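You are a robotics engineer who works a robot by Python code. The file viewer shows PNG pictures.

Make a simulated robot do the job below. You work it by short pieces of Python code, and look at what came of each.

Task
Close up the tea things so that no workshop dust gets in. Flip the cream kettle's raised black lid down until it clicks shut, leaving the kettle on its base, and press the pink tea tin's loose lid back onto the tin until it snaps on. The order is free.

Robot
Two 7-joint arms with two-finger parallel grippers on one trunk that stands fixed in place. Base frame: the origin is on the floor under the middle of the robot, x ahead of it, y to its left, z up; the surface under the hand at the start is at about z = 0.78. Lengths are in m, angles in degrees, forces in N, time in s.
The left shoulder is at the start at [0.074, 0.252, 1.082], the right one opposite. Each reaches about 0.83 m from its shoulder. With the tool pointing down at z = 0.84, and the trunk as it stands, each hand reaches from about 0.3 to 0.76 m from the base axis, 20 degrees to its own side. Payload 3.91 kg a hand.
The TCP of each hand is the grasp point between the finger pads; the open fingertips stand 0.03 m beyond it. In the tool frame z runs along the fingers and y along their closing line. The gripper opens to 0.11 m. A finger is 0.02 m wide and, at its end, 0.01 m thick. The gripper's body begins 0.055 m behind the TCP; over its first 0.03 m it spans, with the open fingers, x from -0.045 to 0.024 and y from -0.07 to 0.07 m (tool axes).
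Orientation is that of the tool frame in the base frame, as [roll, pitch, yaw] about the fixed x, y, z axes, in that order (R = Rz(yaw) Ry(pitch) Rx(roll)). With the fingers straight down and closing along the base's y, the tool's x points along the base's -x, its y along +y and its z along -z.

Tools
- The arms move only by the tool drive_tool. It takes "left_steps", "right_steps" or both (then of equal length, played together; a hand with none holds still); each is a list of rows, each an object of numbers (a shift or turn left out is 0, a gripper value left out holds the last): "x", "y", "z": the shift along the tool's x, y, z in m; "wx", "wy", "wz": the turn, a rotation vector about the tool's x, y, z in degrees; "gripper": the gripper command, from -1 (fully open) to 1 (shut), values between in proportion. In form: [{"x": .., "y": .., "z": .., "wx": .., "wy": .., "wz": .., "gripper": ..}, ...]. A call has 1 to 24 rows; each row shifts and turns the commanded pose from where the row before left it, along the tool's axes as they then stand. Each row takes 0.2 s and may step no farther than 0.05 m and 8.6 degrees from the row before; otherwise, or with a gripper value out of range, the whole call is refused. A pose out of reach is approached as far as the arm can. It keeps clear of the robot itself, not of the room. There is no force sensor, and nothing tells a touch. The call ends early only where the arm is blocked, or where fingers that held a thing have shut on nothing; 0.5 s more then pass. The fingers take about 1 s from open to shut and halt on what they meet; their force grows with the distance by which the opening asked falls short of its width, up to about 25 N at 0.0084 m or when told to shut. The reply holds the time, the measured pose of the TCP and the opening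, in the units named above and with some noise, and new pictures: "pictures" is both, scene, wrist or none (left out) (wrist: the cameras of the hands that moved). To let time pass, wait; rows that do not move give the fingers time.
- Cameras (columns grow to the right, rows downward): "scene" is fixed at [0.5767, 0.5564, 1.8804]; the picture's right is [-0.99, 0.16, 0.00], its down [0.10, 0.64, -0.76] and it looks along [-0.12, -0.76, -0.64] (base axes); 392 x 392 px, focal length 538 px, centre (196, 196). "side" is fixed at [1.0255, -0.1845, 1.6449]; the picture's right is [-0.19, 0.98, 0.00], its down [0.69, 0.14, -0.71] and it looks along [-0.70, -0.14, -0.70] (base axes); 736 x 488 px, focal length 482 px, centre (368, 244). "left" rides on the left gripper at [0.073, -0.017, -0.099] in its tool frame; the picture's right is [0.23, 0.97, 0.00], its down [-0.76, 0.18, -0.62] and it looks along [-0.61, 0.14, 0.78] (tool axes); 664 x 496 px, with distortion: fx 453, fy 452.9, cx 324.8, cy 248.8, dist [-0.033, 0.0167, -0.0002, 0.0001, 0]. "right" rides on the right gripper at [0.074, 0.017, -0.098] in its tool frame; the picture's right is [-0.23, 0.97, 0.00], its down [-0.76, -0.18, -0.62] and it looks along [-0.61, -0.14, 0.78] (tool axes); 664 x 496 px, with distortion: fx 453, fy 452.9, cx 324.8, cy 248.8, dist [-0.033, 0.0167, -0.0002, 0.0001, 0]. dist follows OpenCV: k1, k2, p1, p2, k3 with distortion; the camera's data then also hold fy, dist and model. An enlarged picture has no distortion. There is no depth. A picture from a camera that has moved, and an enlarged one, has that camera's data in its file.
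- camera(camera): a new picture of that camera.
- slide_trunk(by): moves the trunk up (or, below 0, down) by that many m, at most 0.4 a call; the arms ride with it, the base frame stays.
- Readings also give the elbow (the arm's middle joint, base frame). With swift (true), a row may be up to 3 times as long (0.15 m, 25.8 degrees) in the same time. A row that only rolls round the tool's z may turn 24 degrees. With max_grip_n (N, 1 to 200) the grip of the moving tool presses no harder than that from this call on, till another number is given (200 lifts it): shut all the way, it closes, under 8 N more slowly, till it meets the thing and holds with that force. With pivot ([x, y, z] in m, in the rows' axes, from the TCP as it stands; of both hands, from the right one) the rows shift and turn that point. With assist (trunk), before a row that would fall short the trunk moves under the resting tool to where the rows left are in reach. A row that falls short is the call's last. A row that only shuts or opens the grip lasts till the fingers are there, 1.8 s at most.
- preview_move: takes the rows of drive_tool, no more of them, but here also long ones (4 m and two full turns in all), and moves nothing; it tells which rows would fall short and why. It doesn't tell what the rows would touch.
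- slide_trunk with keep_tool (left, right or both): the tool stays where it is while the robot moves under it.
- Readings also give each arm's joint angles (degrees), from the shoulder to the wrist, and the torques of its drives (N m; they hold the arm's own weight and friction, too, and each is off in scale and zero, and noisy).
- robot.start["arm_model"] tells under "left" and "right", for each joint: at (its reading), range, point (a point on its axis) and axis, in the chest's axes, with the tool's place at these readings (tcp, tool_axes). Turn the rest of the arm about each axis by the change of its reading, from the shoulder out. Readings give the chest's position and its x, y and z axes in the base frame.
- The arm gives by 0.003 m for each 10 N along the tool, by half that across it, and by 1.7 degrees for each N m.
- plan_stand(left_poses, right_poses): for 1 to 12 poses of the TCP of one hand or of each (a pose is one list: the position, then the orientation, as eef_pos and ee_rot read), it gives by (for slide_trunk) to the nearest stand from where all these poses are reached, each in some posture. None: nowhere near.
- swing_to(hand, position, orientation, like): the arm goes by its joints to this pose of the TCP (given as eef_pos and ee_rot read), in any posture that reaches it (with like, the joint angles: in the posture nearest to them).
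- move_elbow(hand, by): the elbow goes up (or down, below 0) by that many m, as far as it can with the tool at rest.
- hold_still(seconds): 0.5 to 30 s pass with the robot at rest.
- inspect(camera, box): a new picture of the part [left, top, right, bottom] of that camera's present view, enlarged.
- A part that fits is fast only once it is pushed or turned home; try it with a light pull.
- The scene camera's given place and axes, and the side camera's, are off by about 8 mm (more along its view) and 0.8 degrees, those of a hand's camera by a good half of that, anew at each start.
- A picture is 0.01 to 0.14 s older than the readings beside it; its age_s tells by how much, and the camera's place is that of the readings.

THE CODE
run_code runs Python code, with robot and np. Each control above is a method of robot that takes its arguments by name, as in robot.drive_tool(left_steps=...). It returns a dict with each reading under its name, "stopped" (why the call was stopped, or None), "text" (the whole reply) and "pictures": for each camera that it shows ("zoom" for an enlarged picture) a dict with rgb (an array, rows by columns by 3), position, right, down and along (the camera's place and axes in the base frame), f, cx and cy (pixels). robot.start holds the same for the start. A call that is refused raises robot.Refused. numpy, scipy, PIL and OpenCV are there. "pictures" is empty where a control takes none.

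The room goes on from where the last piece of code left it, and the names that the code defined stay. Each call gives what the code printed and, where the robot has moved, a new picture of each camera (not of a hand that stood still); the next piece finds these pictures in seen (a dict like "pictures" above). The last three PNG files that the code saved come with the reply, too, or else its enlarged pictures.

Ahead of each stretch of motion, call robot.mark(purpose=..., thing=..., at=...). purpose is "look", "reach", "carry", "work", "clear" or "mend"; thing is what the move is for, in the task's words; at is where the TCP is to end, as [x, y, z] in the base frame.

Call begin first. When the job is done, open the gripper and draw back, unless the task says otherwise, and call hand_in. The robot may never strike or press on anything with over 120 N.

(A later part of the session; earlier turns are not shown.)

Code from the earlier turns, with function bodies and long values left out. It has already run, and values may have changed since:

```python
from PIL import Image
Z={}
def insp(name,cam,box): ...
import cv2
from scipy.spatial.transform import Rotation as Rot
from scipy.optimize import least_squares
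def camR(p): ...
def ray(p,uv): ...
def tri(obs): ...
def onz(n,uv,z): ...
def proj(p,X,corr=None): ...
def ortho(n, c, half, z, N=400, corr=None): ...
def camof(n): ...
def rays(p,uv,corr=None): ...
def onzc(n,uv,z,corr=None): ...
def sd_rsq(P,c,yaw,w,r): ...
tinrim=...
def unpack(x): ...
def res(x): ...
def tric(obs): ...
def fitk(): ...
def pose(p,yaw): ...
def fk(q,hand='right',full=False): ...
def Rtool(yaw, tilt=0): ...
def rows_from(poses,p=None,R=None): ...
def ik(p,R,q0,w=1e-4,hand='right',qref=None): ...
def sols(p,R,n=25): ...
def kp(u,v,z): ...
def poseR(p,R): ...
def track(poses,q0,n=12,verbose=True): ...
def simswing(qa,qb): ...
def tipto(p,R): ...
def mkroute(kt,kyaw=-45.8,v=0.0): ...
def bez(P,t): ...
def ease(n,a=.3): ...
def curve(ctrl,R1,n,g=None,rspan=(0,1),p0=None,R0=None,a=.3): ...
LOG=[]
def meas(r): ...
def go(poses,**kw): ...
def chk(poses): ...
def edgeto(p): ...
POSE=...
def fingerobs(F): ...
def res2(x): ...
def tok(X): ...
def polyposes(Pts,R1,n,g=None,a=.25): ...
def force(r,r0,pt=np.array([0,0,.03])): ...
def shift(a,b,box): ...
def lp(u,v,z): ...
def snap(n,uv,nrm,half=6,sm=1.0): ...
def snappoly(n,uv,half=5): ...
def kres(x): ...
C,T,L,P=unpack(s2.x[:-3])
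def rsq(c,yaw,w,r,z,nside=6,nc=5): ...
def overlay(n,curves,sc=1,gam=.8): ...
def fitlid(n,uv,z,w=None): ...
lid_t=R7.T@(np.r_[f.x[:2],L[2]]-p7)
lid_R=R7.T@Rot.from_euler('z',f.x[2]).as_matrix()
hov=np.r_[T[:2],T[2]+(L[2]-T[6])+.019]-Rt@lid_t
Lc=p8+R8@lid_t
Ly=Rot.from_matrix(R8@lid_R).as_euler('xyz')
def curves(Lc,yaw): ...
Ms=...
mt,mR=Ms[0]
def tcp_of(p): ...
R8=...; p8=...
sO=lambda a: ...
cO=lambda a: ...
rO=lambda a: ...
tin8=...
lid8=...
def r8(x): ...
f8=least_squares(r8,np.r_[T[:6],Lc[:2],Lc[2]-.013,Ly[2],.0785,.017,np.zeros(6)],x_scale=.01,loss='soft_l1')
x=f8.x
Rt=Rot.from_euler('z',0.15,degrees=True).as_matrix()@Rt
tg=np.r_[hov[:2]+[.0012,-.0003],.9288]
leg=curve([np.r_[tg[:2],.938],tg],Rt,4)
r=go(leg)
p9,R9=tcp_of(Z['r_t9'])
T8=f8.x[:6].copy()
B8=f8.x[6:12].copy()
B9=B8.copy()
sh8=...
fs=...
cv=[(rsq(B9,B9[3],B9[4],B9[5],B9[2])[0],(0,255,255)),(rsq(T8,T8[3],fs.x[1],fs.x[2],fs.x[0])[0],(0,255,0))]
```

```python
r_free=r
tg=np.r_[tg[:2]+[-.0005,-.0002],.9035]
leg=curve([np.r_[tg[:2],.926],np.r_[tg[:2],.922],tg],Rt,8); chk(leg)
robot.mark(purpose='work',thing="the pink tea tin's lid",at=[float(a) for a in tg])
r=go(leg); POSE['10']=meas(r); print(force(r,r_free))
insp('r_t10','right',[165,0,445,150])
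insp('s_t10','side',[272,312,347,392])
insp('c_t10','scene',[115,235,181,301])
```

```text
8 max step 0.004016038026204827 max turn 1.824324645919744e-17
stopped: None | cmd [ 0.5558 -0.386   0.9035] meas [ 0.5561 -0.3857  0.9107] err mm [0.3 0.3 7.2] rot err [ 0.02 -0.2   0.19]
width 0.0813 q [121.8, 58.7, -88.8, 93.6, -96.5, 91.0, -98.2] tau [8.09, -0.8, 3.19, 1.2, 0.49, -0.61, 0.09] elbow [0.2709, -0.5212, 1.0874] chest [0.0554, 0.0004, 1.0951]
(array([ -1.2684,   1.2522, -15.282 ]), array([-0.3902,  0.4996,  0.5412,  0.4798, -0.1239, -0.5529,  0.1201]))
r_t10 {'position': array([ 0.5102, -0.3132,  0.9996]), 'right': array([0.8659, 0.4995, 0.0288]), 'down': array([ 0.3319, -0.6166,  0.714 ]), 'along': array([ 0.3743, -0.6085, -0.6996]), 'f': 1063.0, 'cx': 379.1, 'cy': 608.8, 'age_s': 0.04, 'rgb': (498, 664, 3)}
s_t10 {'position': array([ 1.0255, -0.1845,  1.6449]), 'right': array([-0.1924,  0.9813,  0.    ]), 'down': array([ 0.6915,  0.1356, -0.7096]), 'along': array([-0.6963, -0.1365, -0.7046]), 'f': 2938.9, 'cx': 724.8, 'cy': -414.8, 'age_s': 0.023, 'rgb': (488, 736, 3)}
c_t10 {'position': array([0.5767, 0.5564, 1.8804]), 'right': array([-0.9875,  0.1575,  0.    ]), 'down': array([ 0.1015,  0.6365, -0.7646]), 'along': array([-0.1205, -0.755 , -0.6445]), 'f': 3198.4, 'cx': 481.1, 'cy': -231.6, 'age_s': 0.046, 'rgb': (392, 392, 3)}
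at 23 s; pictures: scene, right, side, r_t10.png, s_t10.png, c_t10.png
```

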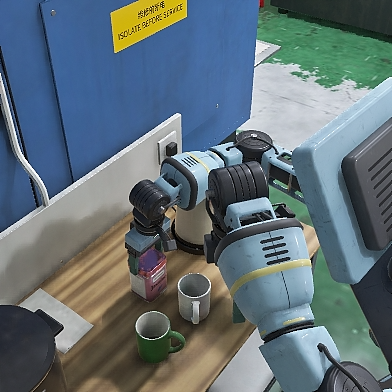

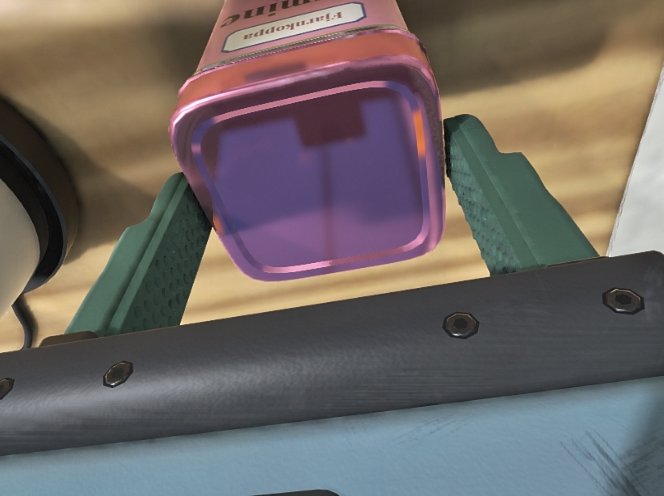

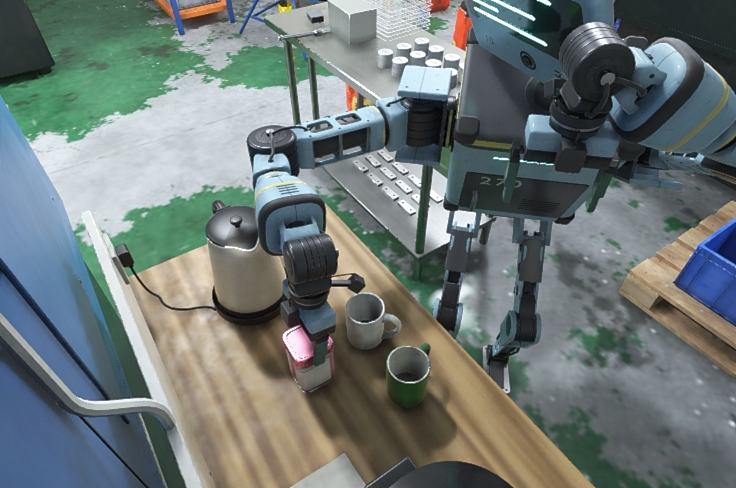

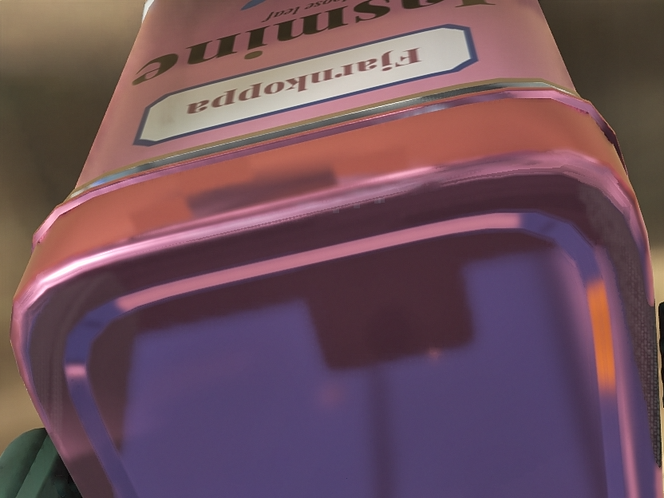

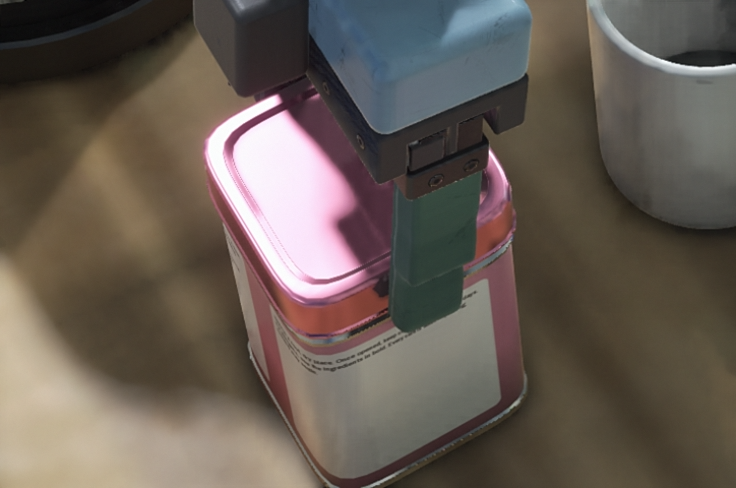

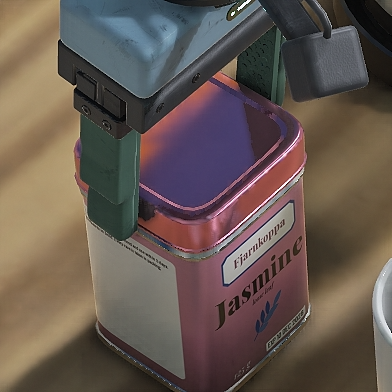

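```python
tg=np.r_[tg[:2],.894]
leg=curve([tg],Rt,4); chk(leg)
robot.mark(purpose='work',thing="the pink tea tin's lid",at=[float(a) for a in tg])
r=go(leg); POSE['11']=meas(r); print(force(r,r_free))
insp('r_t11','right',[165,0,445,150])
insp('s_t11','side',[272,312,347,392])
insp('c_t11','scene',[115,235,181,301])
print('side lid',shift('s_t10','s_t11',(200,120,330,310)),'side tin',shift('s_t10','s_t11',(300,365,520,480)),'hand: label',shift('r_t10','r_t11',(200,30,400,85)),'hand: lid',shift('r_t10','r_t11',(60,230,300,360)))
```

```text
4 max step 0.002952581976637169 max turn 1.787688849602758e-17
stopped: None | cmd [ 0.5558 -0.386   0.894 ] meas [ 0.5558 -0.3868  0.9068] err mm [ 0.  -0.8 12.8] rot err [-0.29 -0.6   0.09]
width 0.0809 q [121.1, 58.8, -88.8, 94.0, -97.2, 90.1, -98.0] tau [4.56, -1.24, 0.51, 1.04, 0.6, -0.97, 0.09] elbow [0.2687, -0.52, 1.0851] chest [0.0538, 0.0007, 1.0939]
(array([  0.5212,   1.5715, -23.5119]), array([-0.2774,  0.4891,  0.3748,  0.4835, -0.0965, -0.6041,  0.12  ]))
r_t11 {'position': array([ 0.5087, -0.3122,  0.9946]), 'right': array([0.8655, 0.4996, 0.0358]), 'down': array([ 0.3257, -0.6157,  0.7176]), 'along': array([ 0.3805, -0.6094, -0.6956]), 'f': 1063.0, 'cx': 379.1, 'cy': 608.8, 'age_s': 0.028, 'rgb': (498, 664, 3)}
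s_t11 {'position': array([ 1.0255, -0.1845,  1.6449]), 'right': array([-0.1924,  0.9813,  0.    ]), 'down': array([ 0.6915,  0.1356, -0.7096]), 'along': array([-0.6963, -0.1365, -0.7046]), 'f': 2938.9, 'cx': 724.8, 'cy': -414.8, 'age_s': 0.045, 'rgb': (488, 736, 3)}
c_t11 {'position': array([0.5767, 0.5564, 1.8804]), 'right': array([-0.9875,  0.1575,  0.    ]), 'down': array([ 0.1015,  0.6365, -0.7646]), 'along': array([-0.1205, -0.755 , -0.6445]), 'f': 3198.4, 'cx': 481.1, 'cy': -231.6, 'age_s': 0.034, 'rgb': (392, 392, 3)}
Traceback (most recent call last):
  File "code40", line 9, in <module>
    print('side lid',shift('s_t10','s_t11',(200,120,330,310)),'side tin',shift('s_t10','s_t11',(300,365,520,480)),'hand: label',shift('r_t10','r_t11',(200,30,400,85)),'hand: lid',shift('r_t10','r_t11',(60,230,300,360)))
                                                                                                                                                                                   ~~~~~^^^^^^^^^^^^^^^^^^^^^^^^^^^^^^^^^^
  File "code25", line 12, in shift
    W=np.eye(2,3,dtype=np.float32); cc,W=cv2.findTransformECC(g(a),g(b),W,cv2.MOTION_TRANSLATION); return np.round(W[:,2],2),round(cc,3)
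                                         ~~~~~~~~~~~~~~~~~~~~^^^^^^^^^^^^^^^^^^^^^^^^^^^^^^^^^^^^
cv2.error: OpenCV(4.12.0) /io/opencv/modules/video/src/ecc.cpp:574: error: (-7:Iterations do not converge) NaN encountered. in function 'findTransformECC'
at 24 s; pictures: scene, right, side, r_t11.png, s_t11.png, c_t11.png
```

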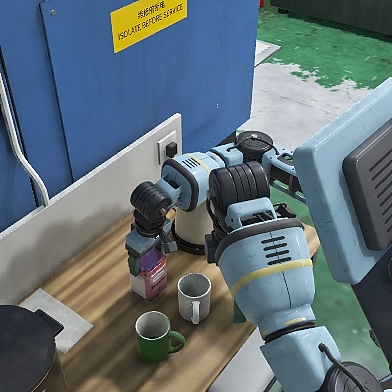

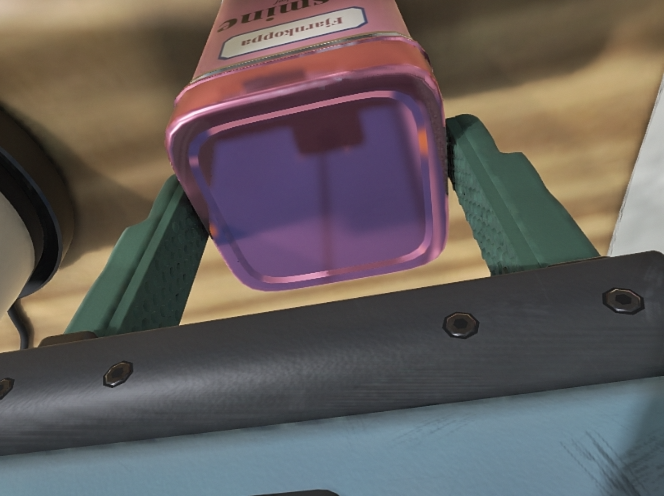

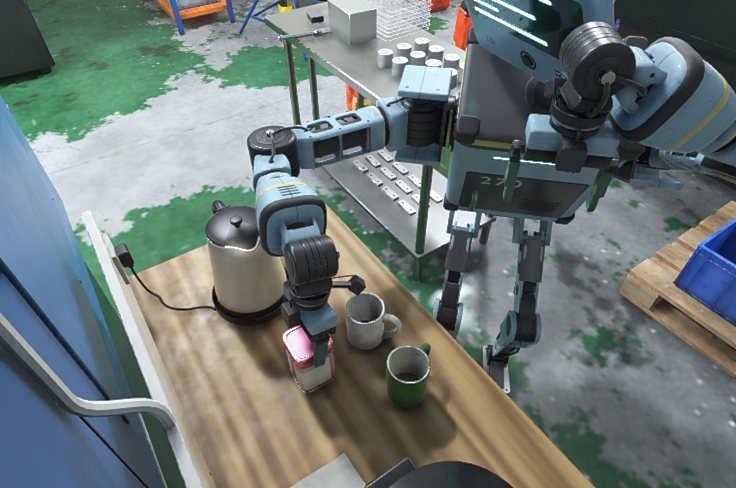

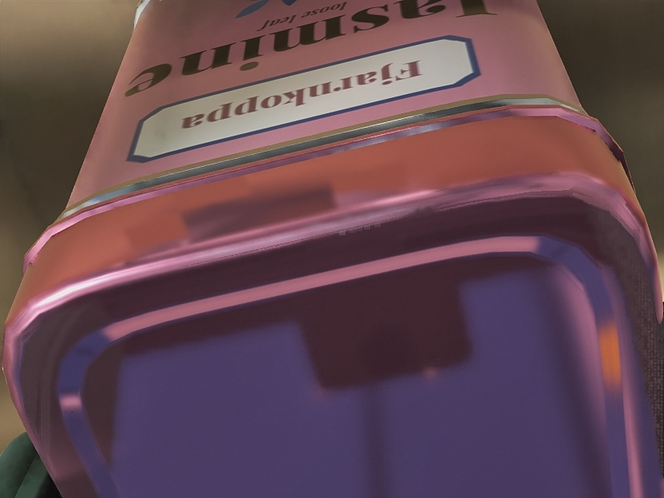

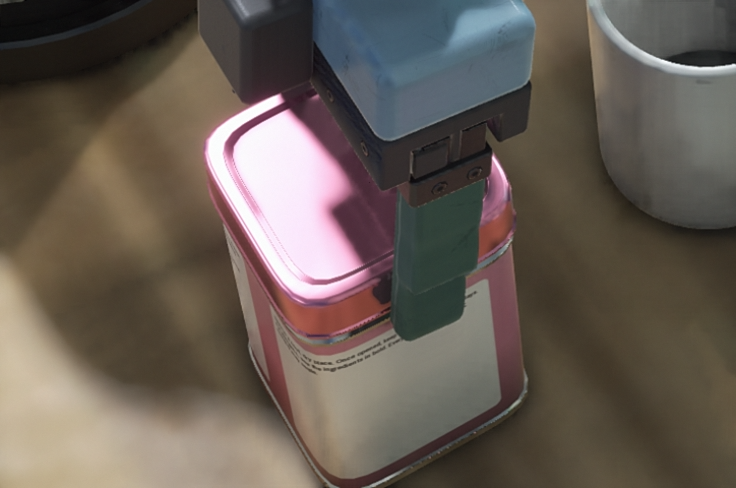

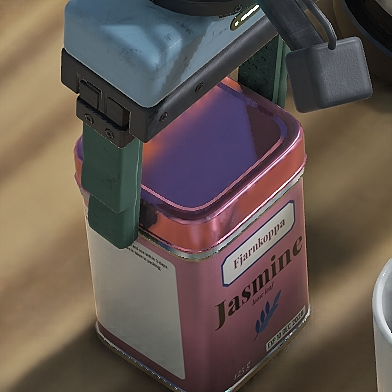

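```python
tg=np.r_[tg[:2],.9145]
leg=curve([tg],Rt,5); chk(leg)
robot.mark(purpose='work',thing="the pink tea tin's lid",at=[float(a) for a in tg])
r=go(leg); POSE['12']=meas(r); print(force(r,r_free))
insp('r_t12','right',[165,0,445,150])
insp('s_t12','side',[272,312,347,392])
insp('c_t12','scene',[115,235,181,301])
def sh(a,b,box):
    x0,y0,x1,y1=box; m=25; g=lambda n:cv2.copyMakeBorder(cv2.cvtColor(Z[n]['rgb'],cv2.COLOR_RGB2GRAY),m,m,m,m,cv2.BORDER_REPLICATE)
    M=cv2.matchTemplate(g(b)[y0:y1+2*m,x0:x1+2*m],g(a)[y0+m:y1+m,x0+m:x1+m],cv2.TM_CCOEFF_NORMED); _,v,_,l=cv2.minMaxLoc(M); return (l[0]-m,l[1]-m),round(v,3)
for a,b in (('10','11'),('11','12')):
    print(a,b,'side lid',sh('s_t'+a,'s_t'+b,(200,120,300,300)),'side tin',sh('s_t'+a,'s_t'+b,(290,355,530,470)),'scene tin',sh('c_t'+a,'c_t'+b,(205,255,310,350)))
```

```text
5 max step 0.005125000000000045 max turn 7.189912170775309e-18
stopped: None | cmd [ 0.5558 -0.386   0.9145] meas [ 0.5571 -0.3877  0.9113] err mm [ 1.3 -1.7 -3.2] rot err [-0.   -0.   -0.01]
width 0.0809 q [121.7, 58.9, -88.3, 93.9, -96.3, 91.4, -98.2] tau [17.64, -0.65, 8.91, 0.22, -0.23, -0.01, -0.02] elbow [0.271, -0.5204, 1.088] chest [0.0566, -0.0009, 1.0937]
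(array([-0.821 , -0.3066,  3.3428]), array([ 0.0289, -0.0049, -0.0415,  0.0116, -0.0099, -0.0054,  0.01  ]))
r_t12 {'position': array([ 0.5103, -0.3131,  1.0009]), 'right': array([0.8649, 0.5011, 0.0295]), 'down': array([ 0.3343, -0.6187,  0.7109]), 'along': array([ 0.3745, -0.605 , -0.7026]), 'f': 1063.0, 'cx': 379.1, 'cy': 608.8, 'age_s': 0.051, 'rgb': (498, 664, 3)}
s_t12 {'position': array([ 1.0255, -0.1845,  1.6449]), 'right': array([-0.1924,  0.9813,  0.    ]), 'down': array([ 0.6915,  0.1356, -0.7096]), 'along': array([-0.6963, -0.1365, -0.7046]), 'f': 2938.9, 'cx': 724.8, 'cy': -414.8, 'age_s': 0.034, 'rgb': (488, 736, 3)}
c_t12 {'position': array([0.5767, 0.5564, 1.8804]), 'right': array([-0.9875,  0.1575,  0.    ]), 'down': array([ 0.1015,  0.6365, -0.7646]), 'along': array([-0.1205, -0.755 , -0.6445]), 'f': 3198.4, 'cx': 481.1, 'cy': -231.6, 'age_s': 0.024, 'rgb': (392, 392, 3)}
10 11 side lid ((0, 0), 0.997) side tin ((0, 0), 0.968) scene tin ((0, 0), 0.98)
11 12 side lid ((-4, -13), 0.994) side tin ((-1, -13), 0.973) scene tin ((2, -12), 0.757)
at 26 s; pictures: scene, right, side, r_t12.png, s_t12.png, c_t12.png
```

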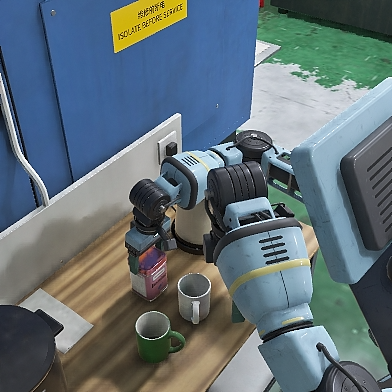

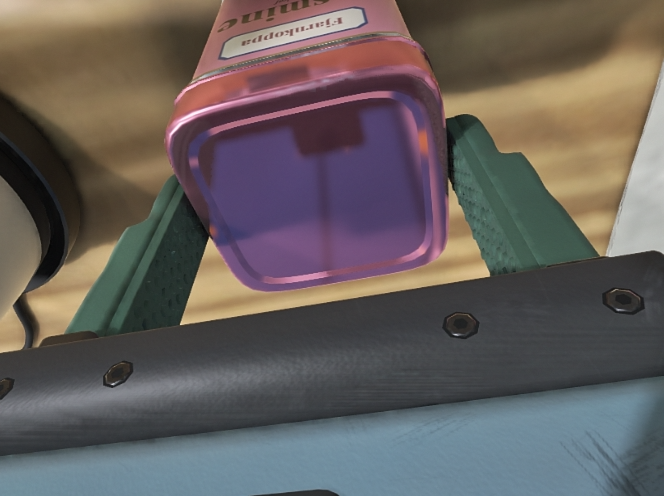

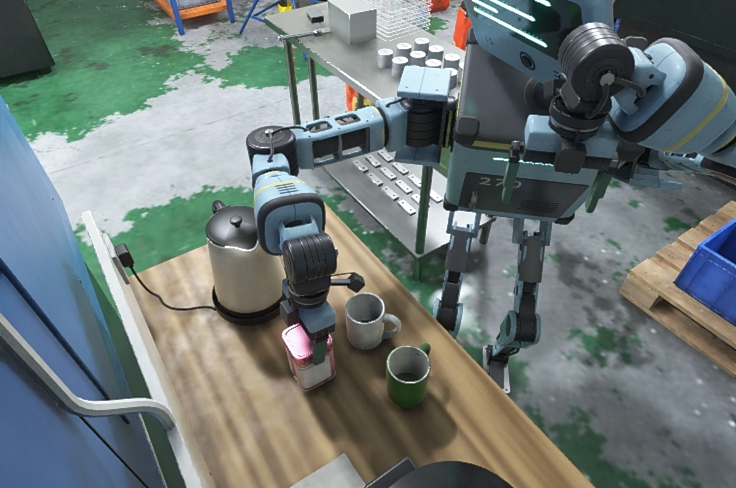

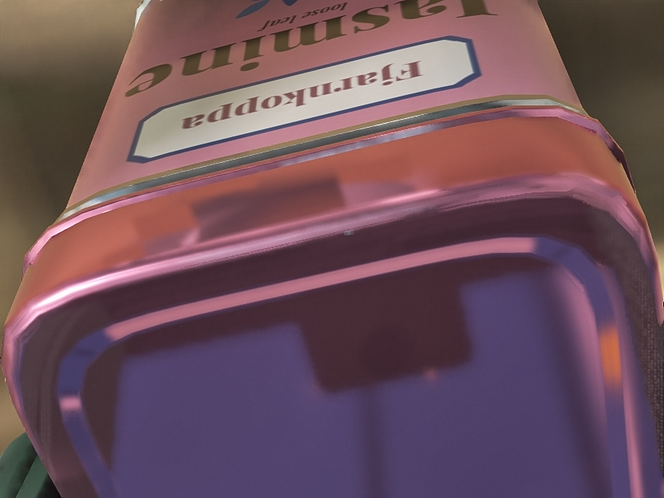

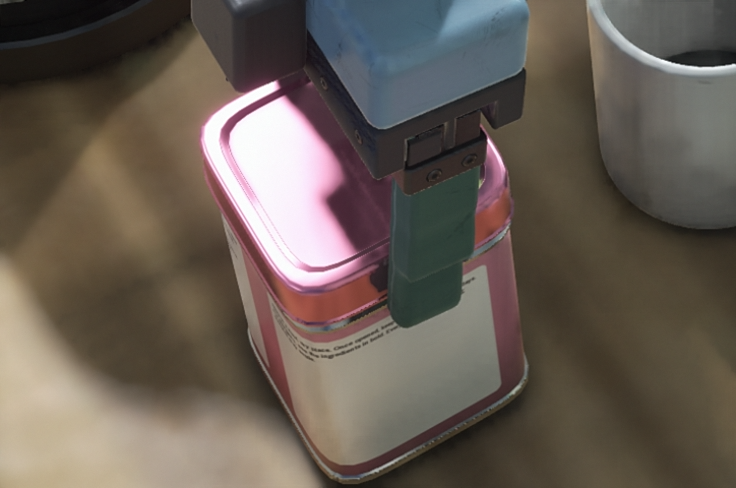

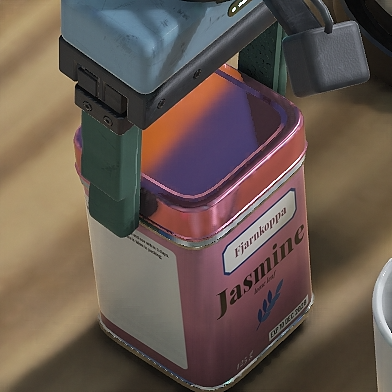

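```python
tg=np.r_[tg[:2],.9065]
robot.mark(purpose='carry',thing="the pink tea tin",at=[float(a) for a in tg])
r=go(curve([tg],Rt,3)); F=force(r,r_free); print(F)
if F[0][2]<1.0:
    end=np.array([.525,-.355,1.04])
    leg=[(tg,Rt,-1.0)]+curve([np.r_[tg[:2],.97],np.r_[tg[:2],1.01],end],Rt,7,g=-1.0); chk(leg)
    print(robot.preview_move(right_steps=rows_from(leg))['text'])
    robot.mark(purpose='clear',thing="the pink tea tin",at=[float(a) for a in end])
    r=go(leg)
    insp('s_t13','side',[272,312,347,392])
    insp('c_t13','scene',[115,235,181,301])
    insp('s_k13','side',[170,150,330,340])
    print('side lid',sh('s_t10','s_t13',(200,120,300,300)),'side tin',sh('s_t10','s_t13',(290,355,530,470)),'scene tin',sh('c_t10','c_t13',(205,255,310,350)),'kettle foot',sh('s_kettle','s_k13',(260,330,490,455)))
```

```text
stopped: None | cmd [ 0.5558 -0.386   0.9065] meas [ 0.555  -0.3873  0.9055] err mm [-0.8 -1.3 -1. ] rot err [-0.1  -0.1  -0.01]
width 0.0809 q [121.0, 58.8, -88.4, 93.9, -96.8, 90.7, -98.1] tau [15.94, 0.74, 8.18, 0.31, -0.33, -0.17, 0.0] elbow [0.2707, -0.522, 1.0844] chest [0.0565, -0.0007, 1.0937]
(array([-1.896 , -1.8876,  0.9737]), array([-0.2958,  0.4657,  0.4085,  0.4053, -0.023 , -0.5665,  0.0301]))
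8 max step 0.02667468415817052 max turn 5.872380893231842e-16
every row is in reach
stopped: None | cmd [ 0.525 -0.355  1.04 ] meas [ 0.5249 -0.3553  1.0385] err mm [-0.1 -0.3 -1.5] rot err [-0.2  -0.2  -0.01]
width 0.1096 q [135.3, 57.2, -84.1, 97.8, -87.0, 106.1, -92.6] tau [15.25, -2.88, 7.42, -0.92, -0.08, 0.01, -0.01] elbow [0.2716, -0.5163, 1.1345] chest [0.057, -0.0007, 1.0914]
s_t13 {'position': array([ 1.0255, -0.1845,  1.6449]), 'right': array([-0.1924,  0.9813,  0.    ]), 'down': array([ 0.6915,  0.1356, -0.7096]), 'along': array([-0.6963, -0.1365, -0.7046]), 'f': 2938.9, 'cx': 724.8, 'cy': -414.8, 'age_s': 0.049, 'rgb': (488, 736, 3)}
c_t13 {'position': array([0.5767, 0.5564, 1.8804]), 'right': array([-0.9875,  0.1575,  0.    ]), 'down': array([ 0.1015,  0.6365, -0.7646]), 'along': array([-0.1205, -0.755 , -0.6445]), 'f': 3198.4, 'cx': 481.1, 'cy': -231.6, 'age_s': 0.038, 'rgb': (392, 392, 3)}
s_k13 {'position': array([ 1.0255, -0.1845,  1.6449]), 'right': array([-0.1924,  0.9813,  0.    ]), 'down': array([ 0.6915,  0.1356, -0.7096]), 'along': array([-0.6963, -0.1365, -0.7046]), 'f': 1237.5, 'cx': 671.1, 'cy': 241.4, 'age_s': 0.049, 'rgb': (488, 736, 3)}
side lid ((3, -1), 0.985) side tin ((3, -1), 0.969) scene tin ((2, 1), 0.938) kettle foot ((0, 0), 0.996)
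at 29 s; pictures: scene, right, side, s_t13.png, c_t13.png, s_k13.png
```

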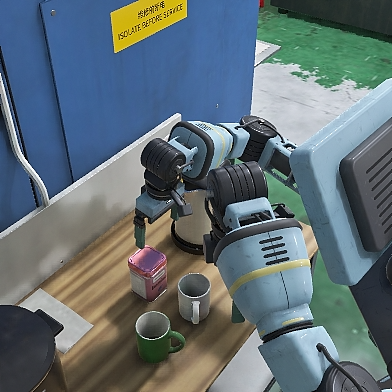

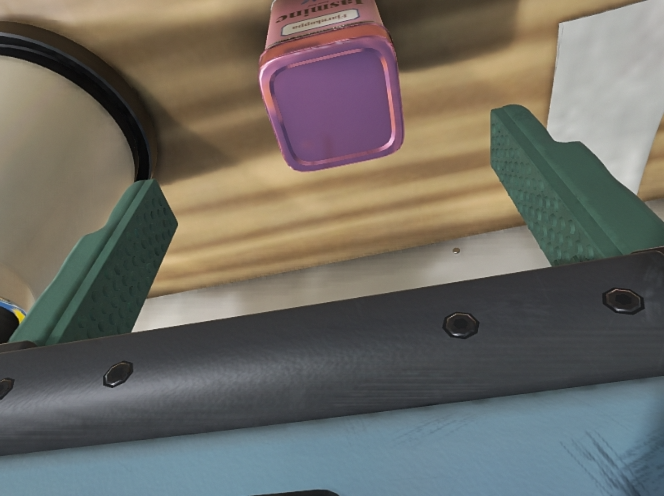

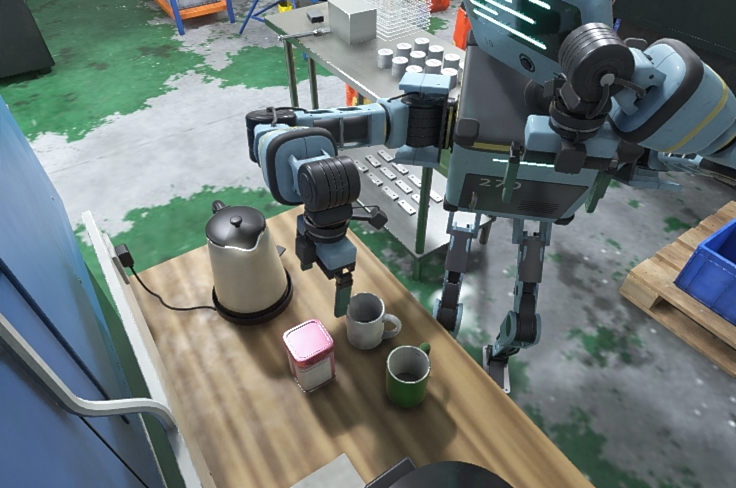

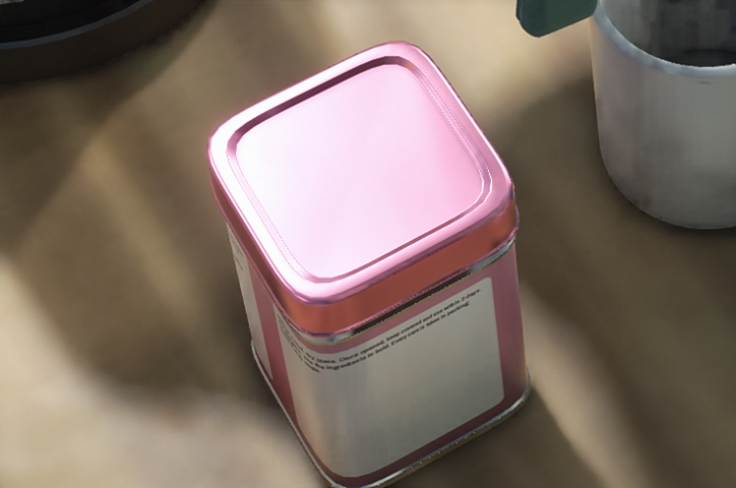

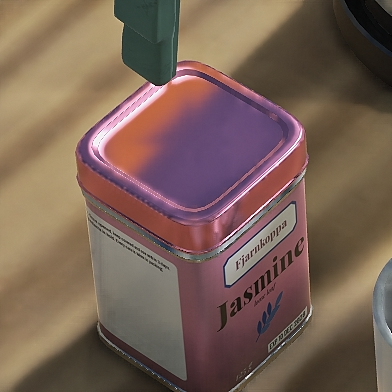

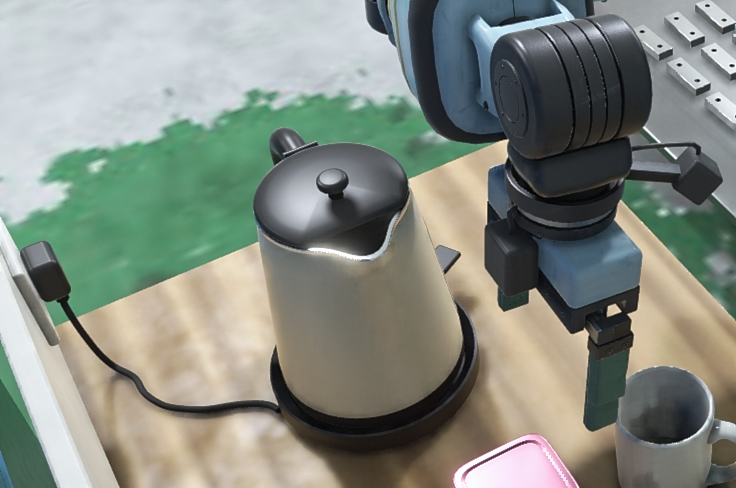

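Request:
hand_in()

```text
Handed in.
```

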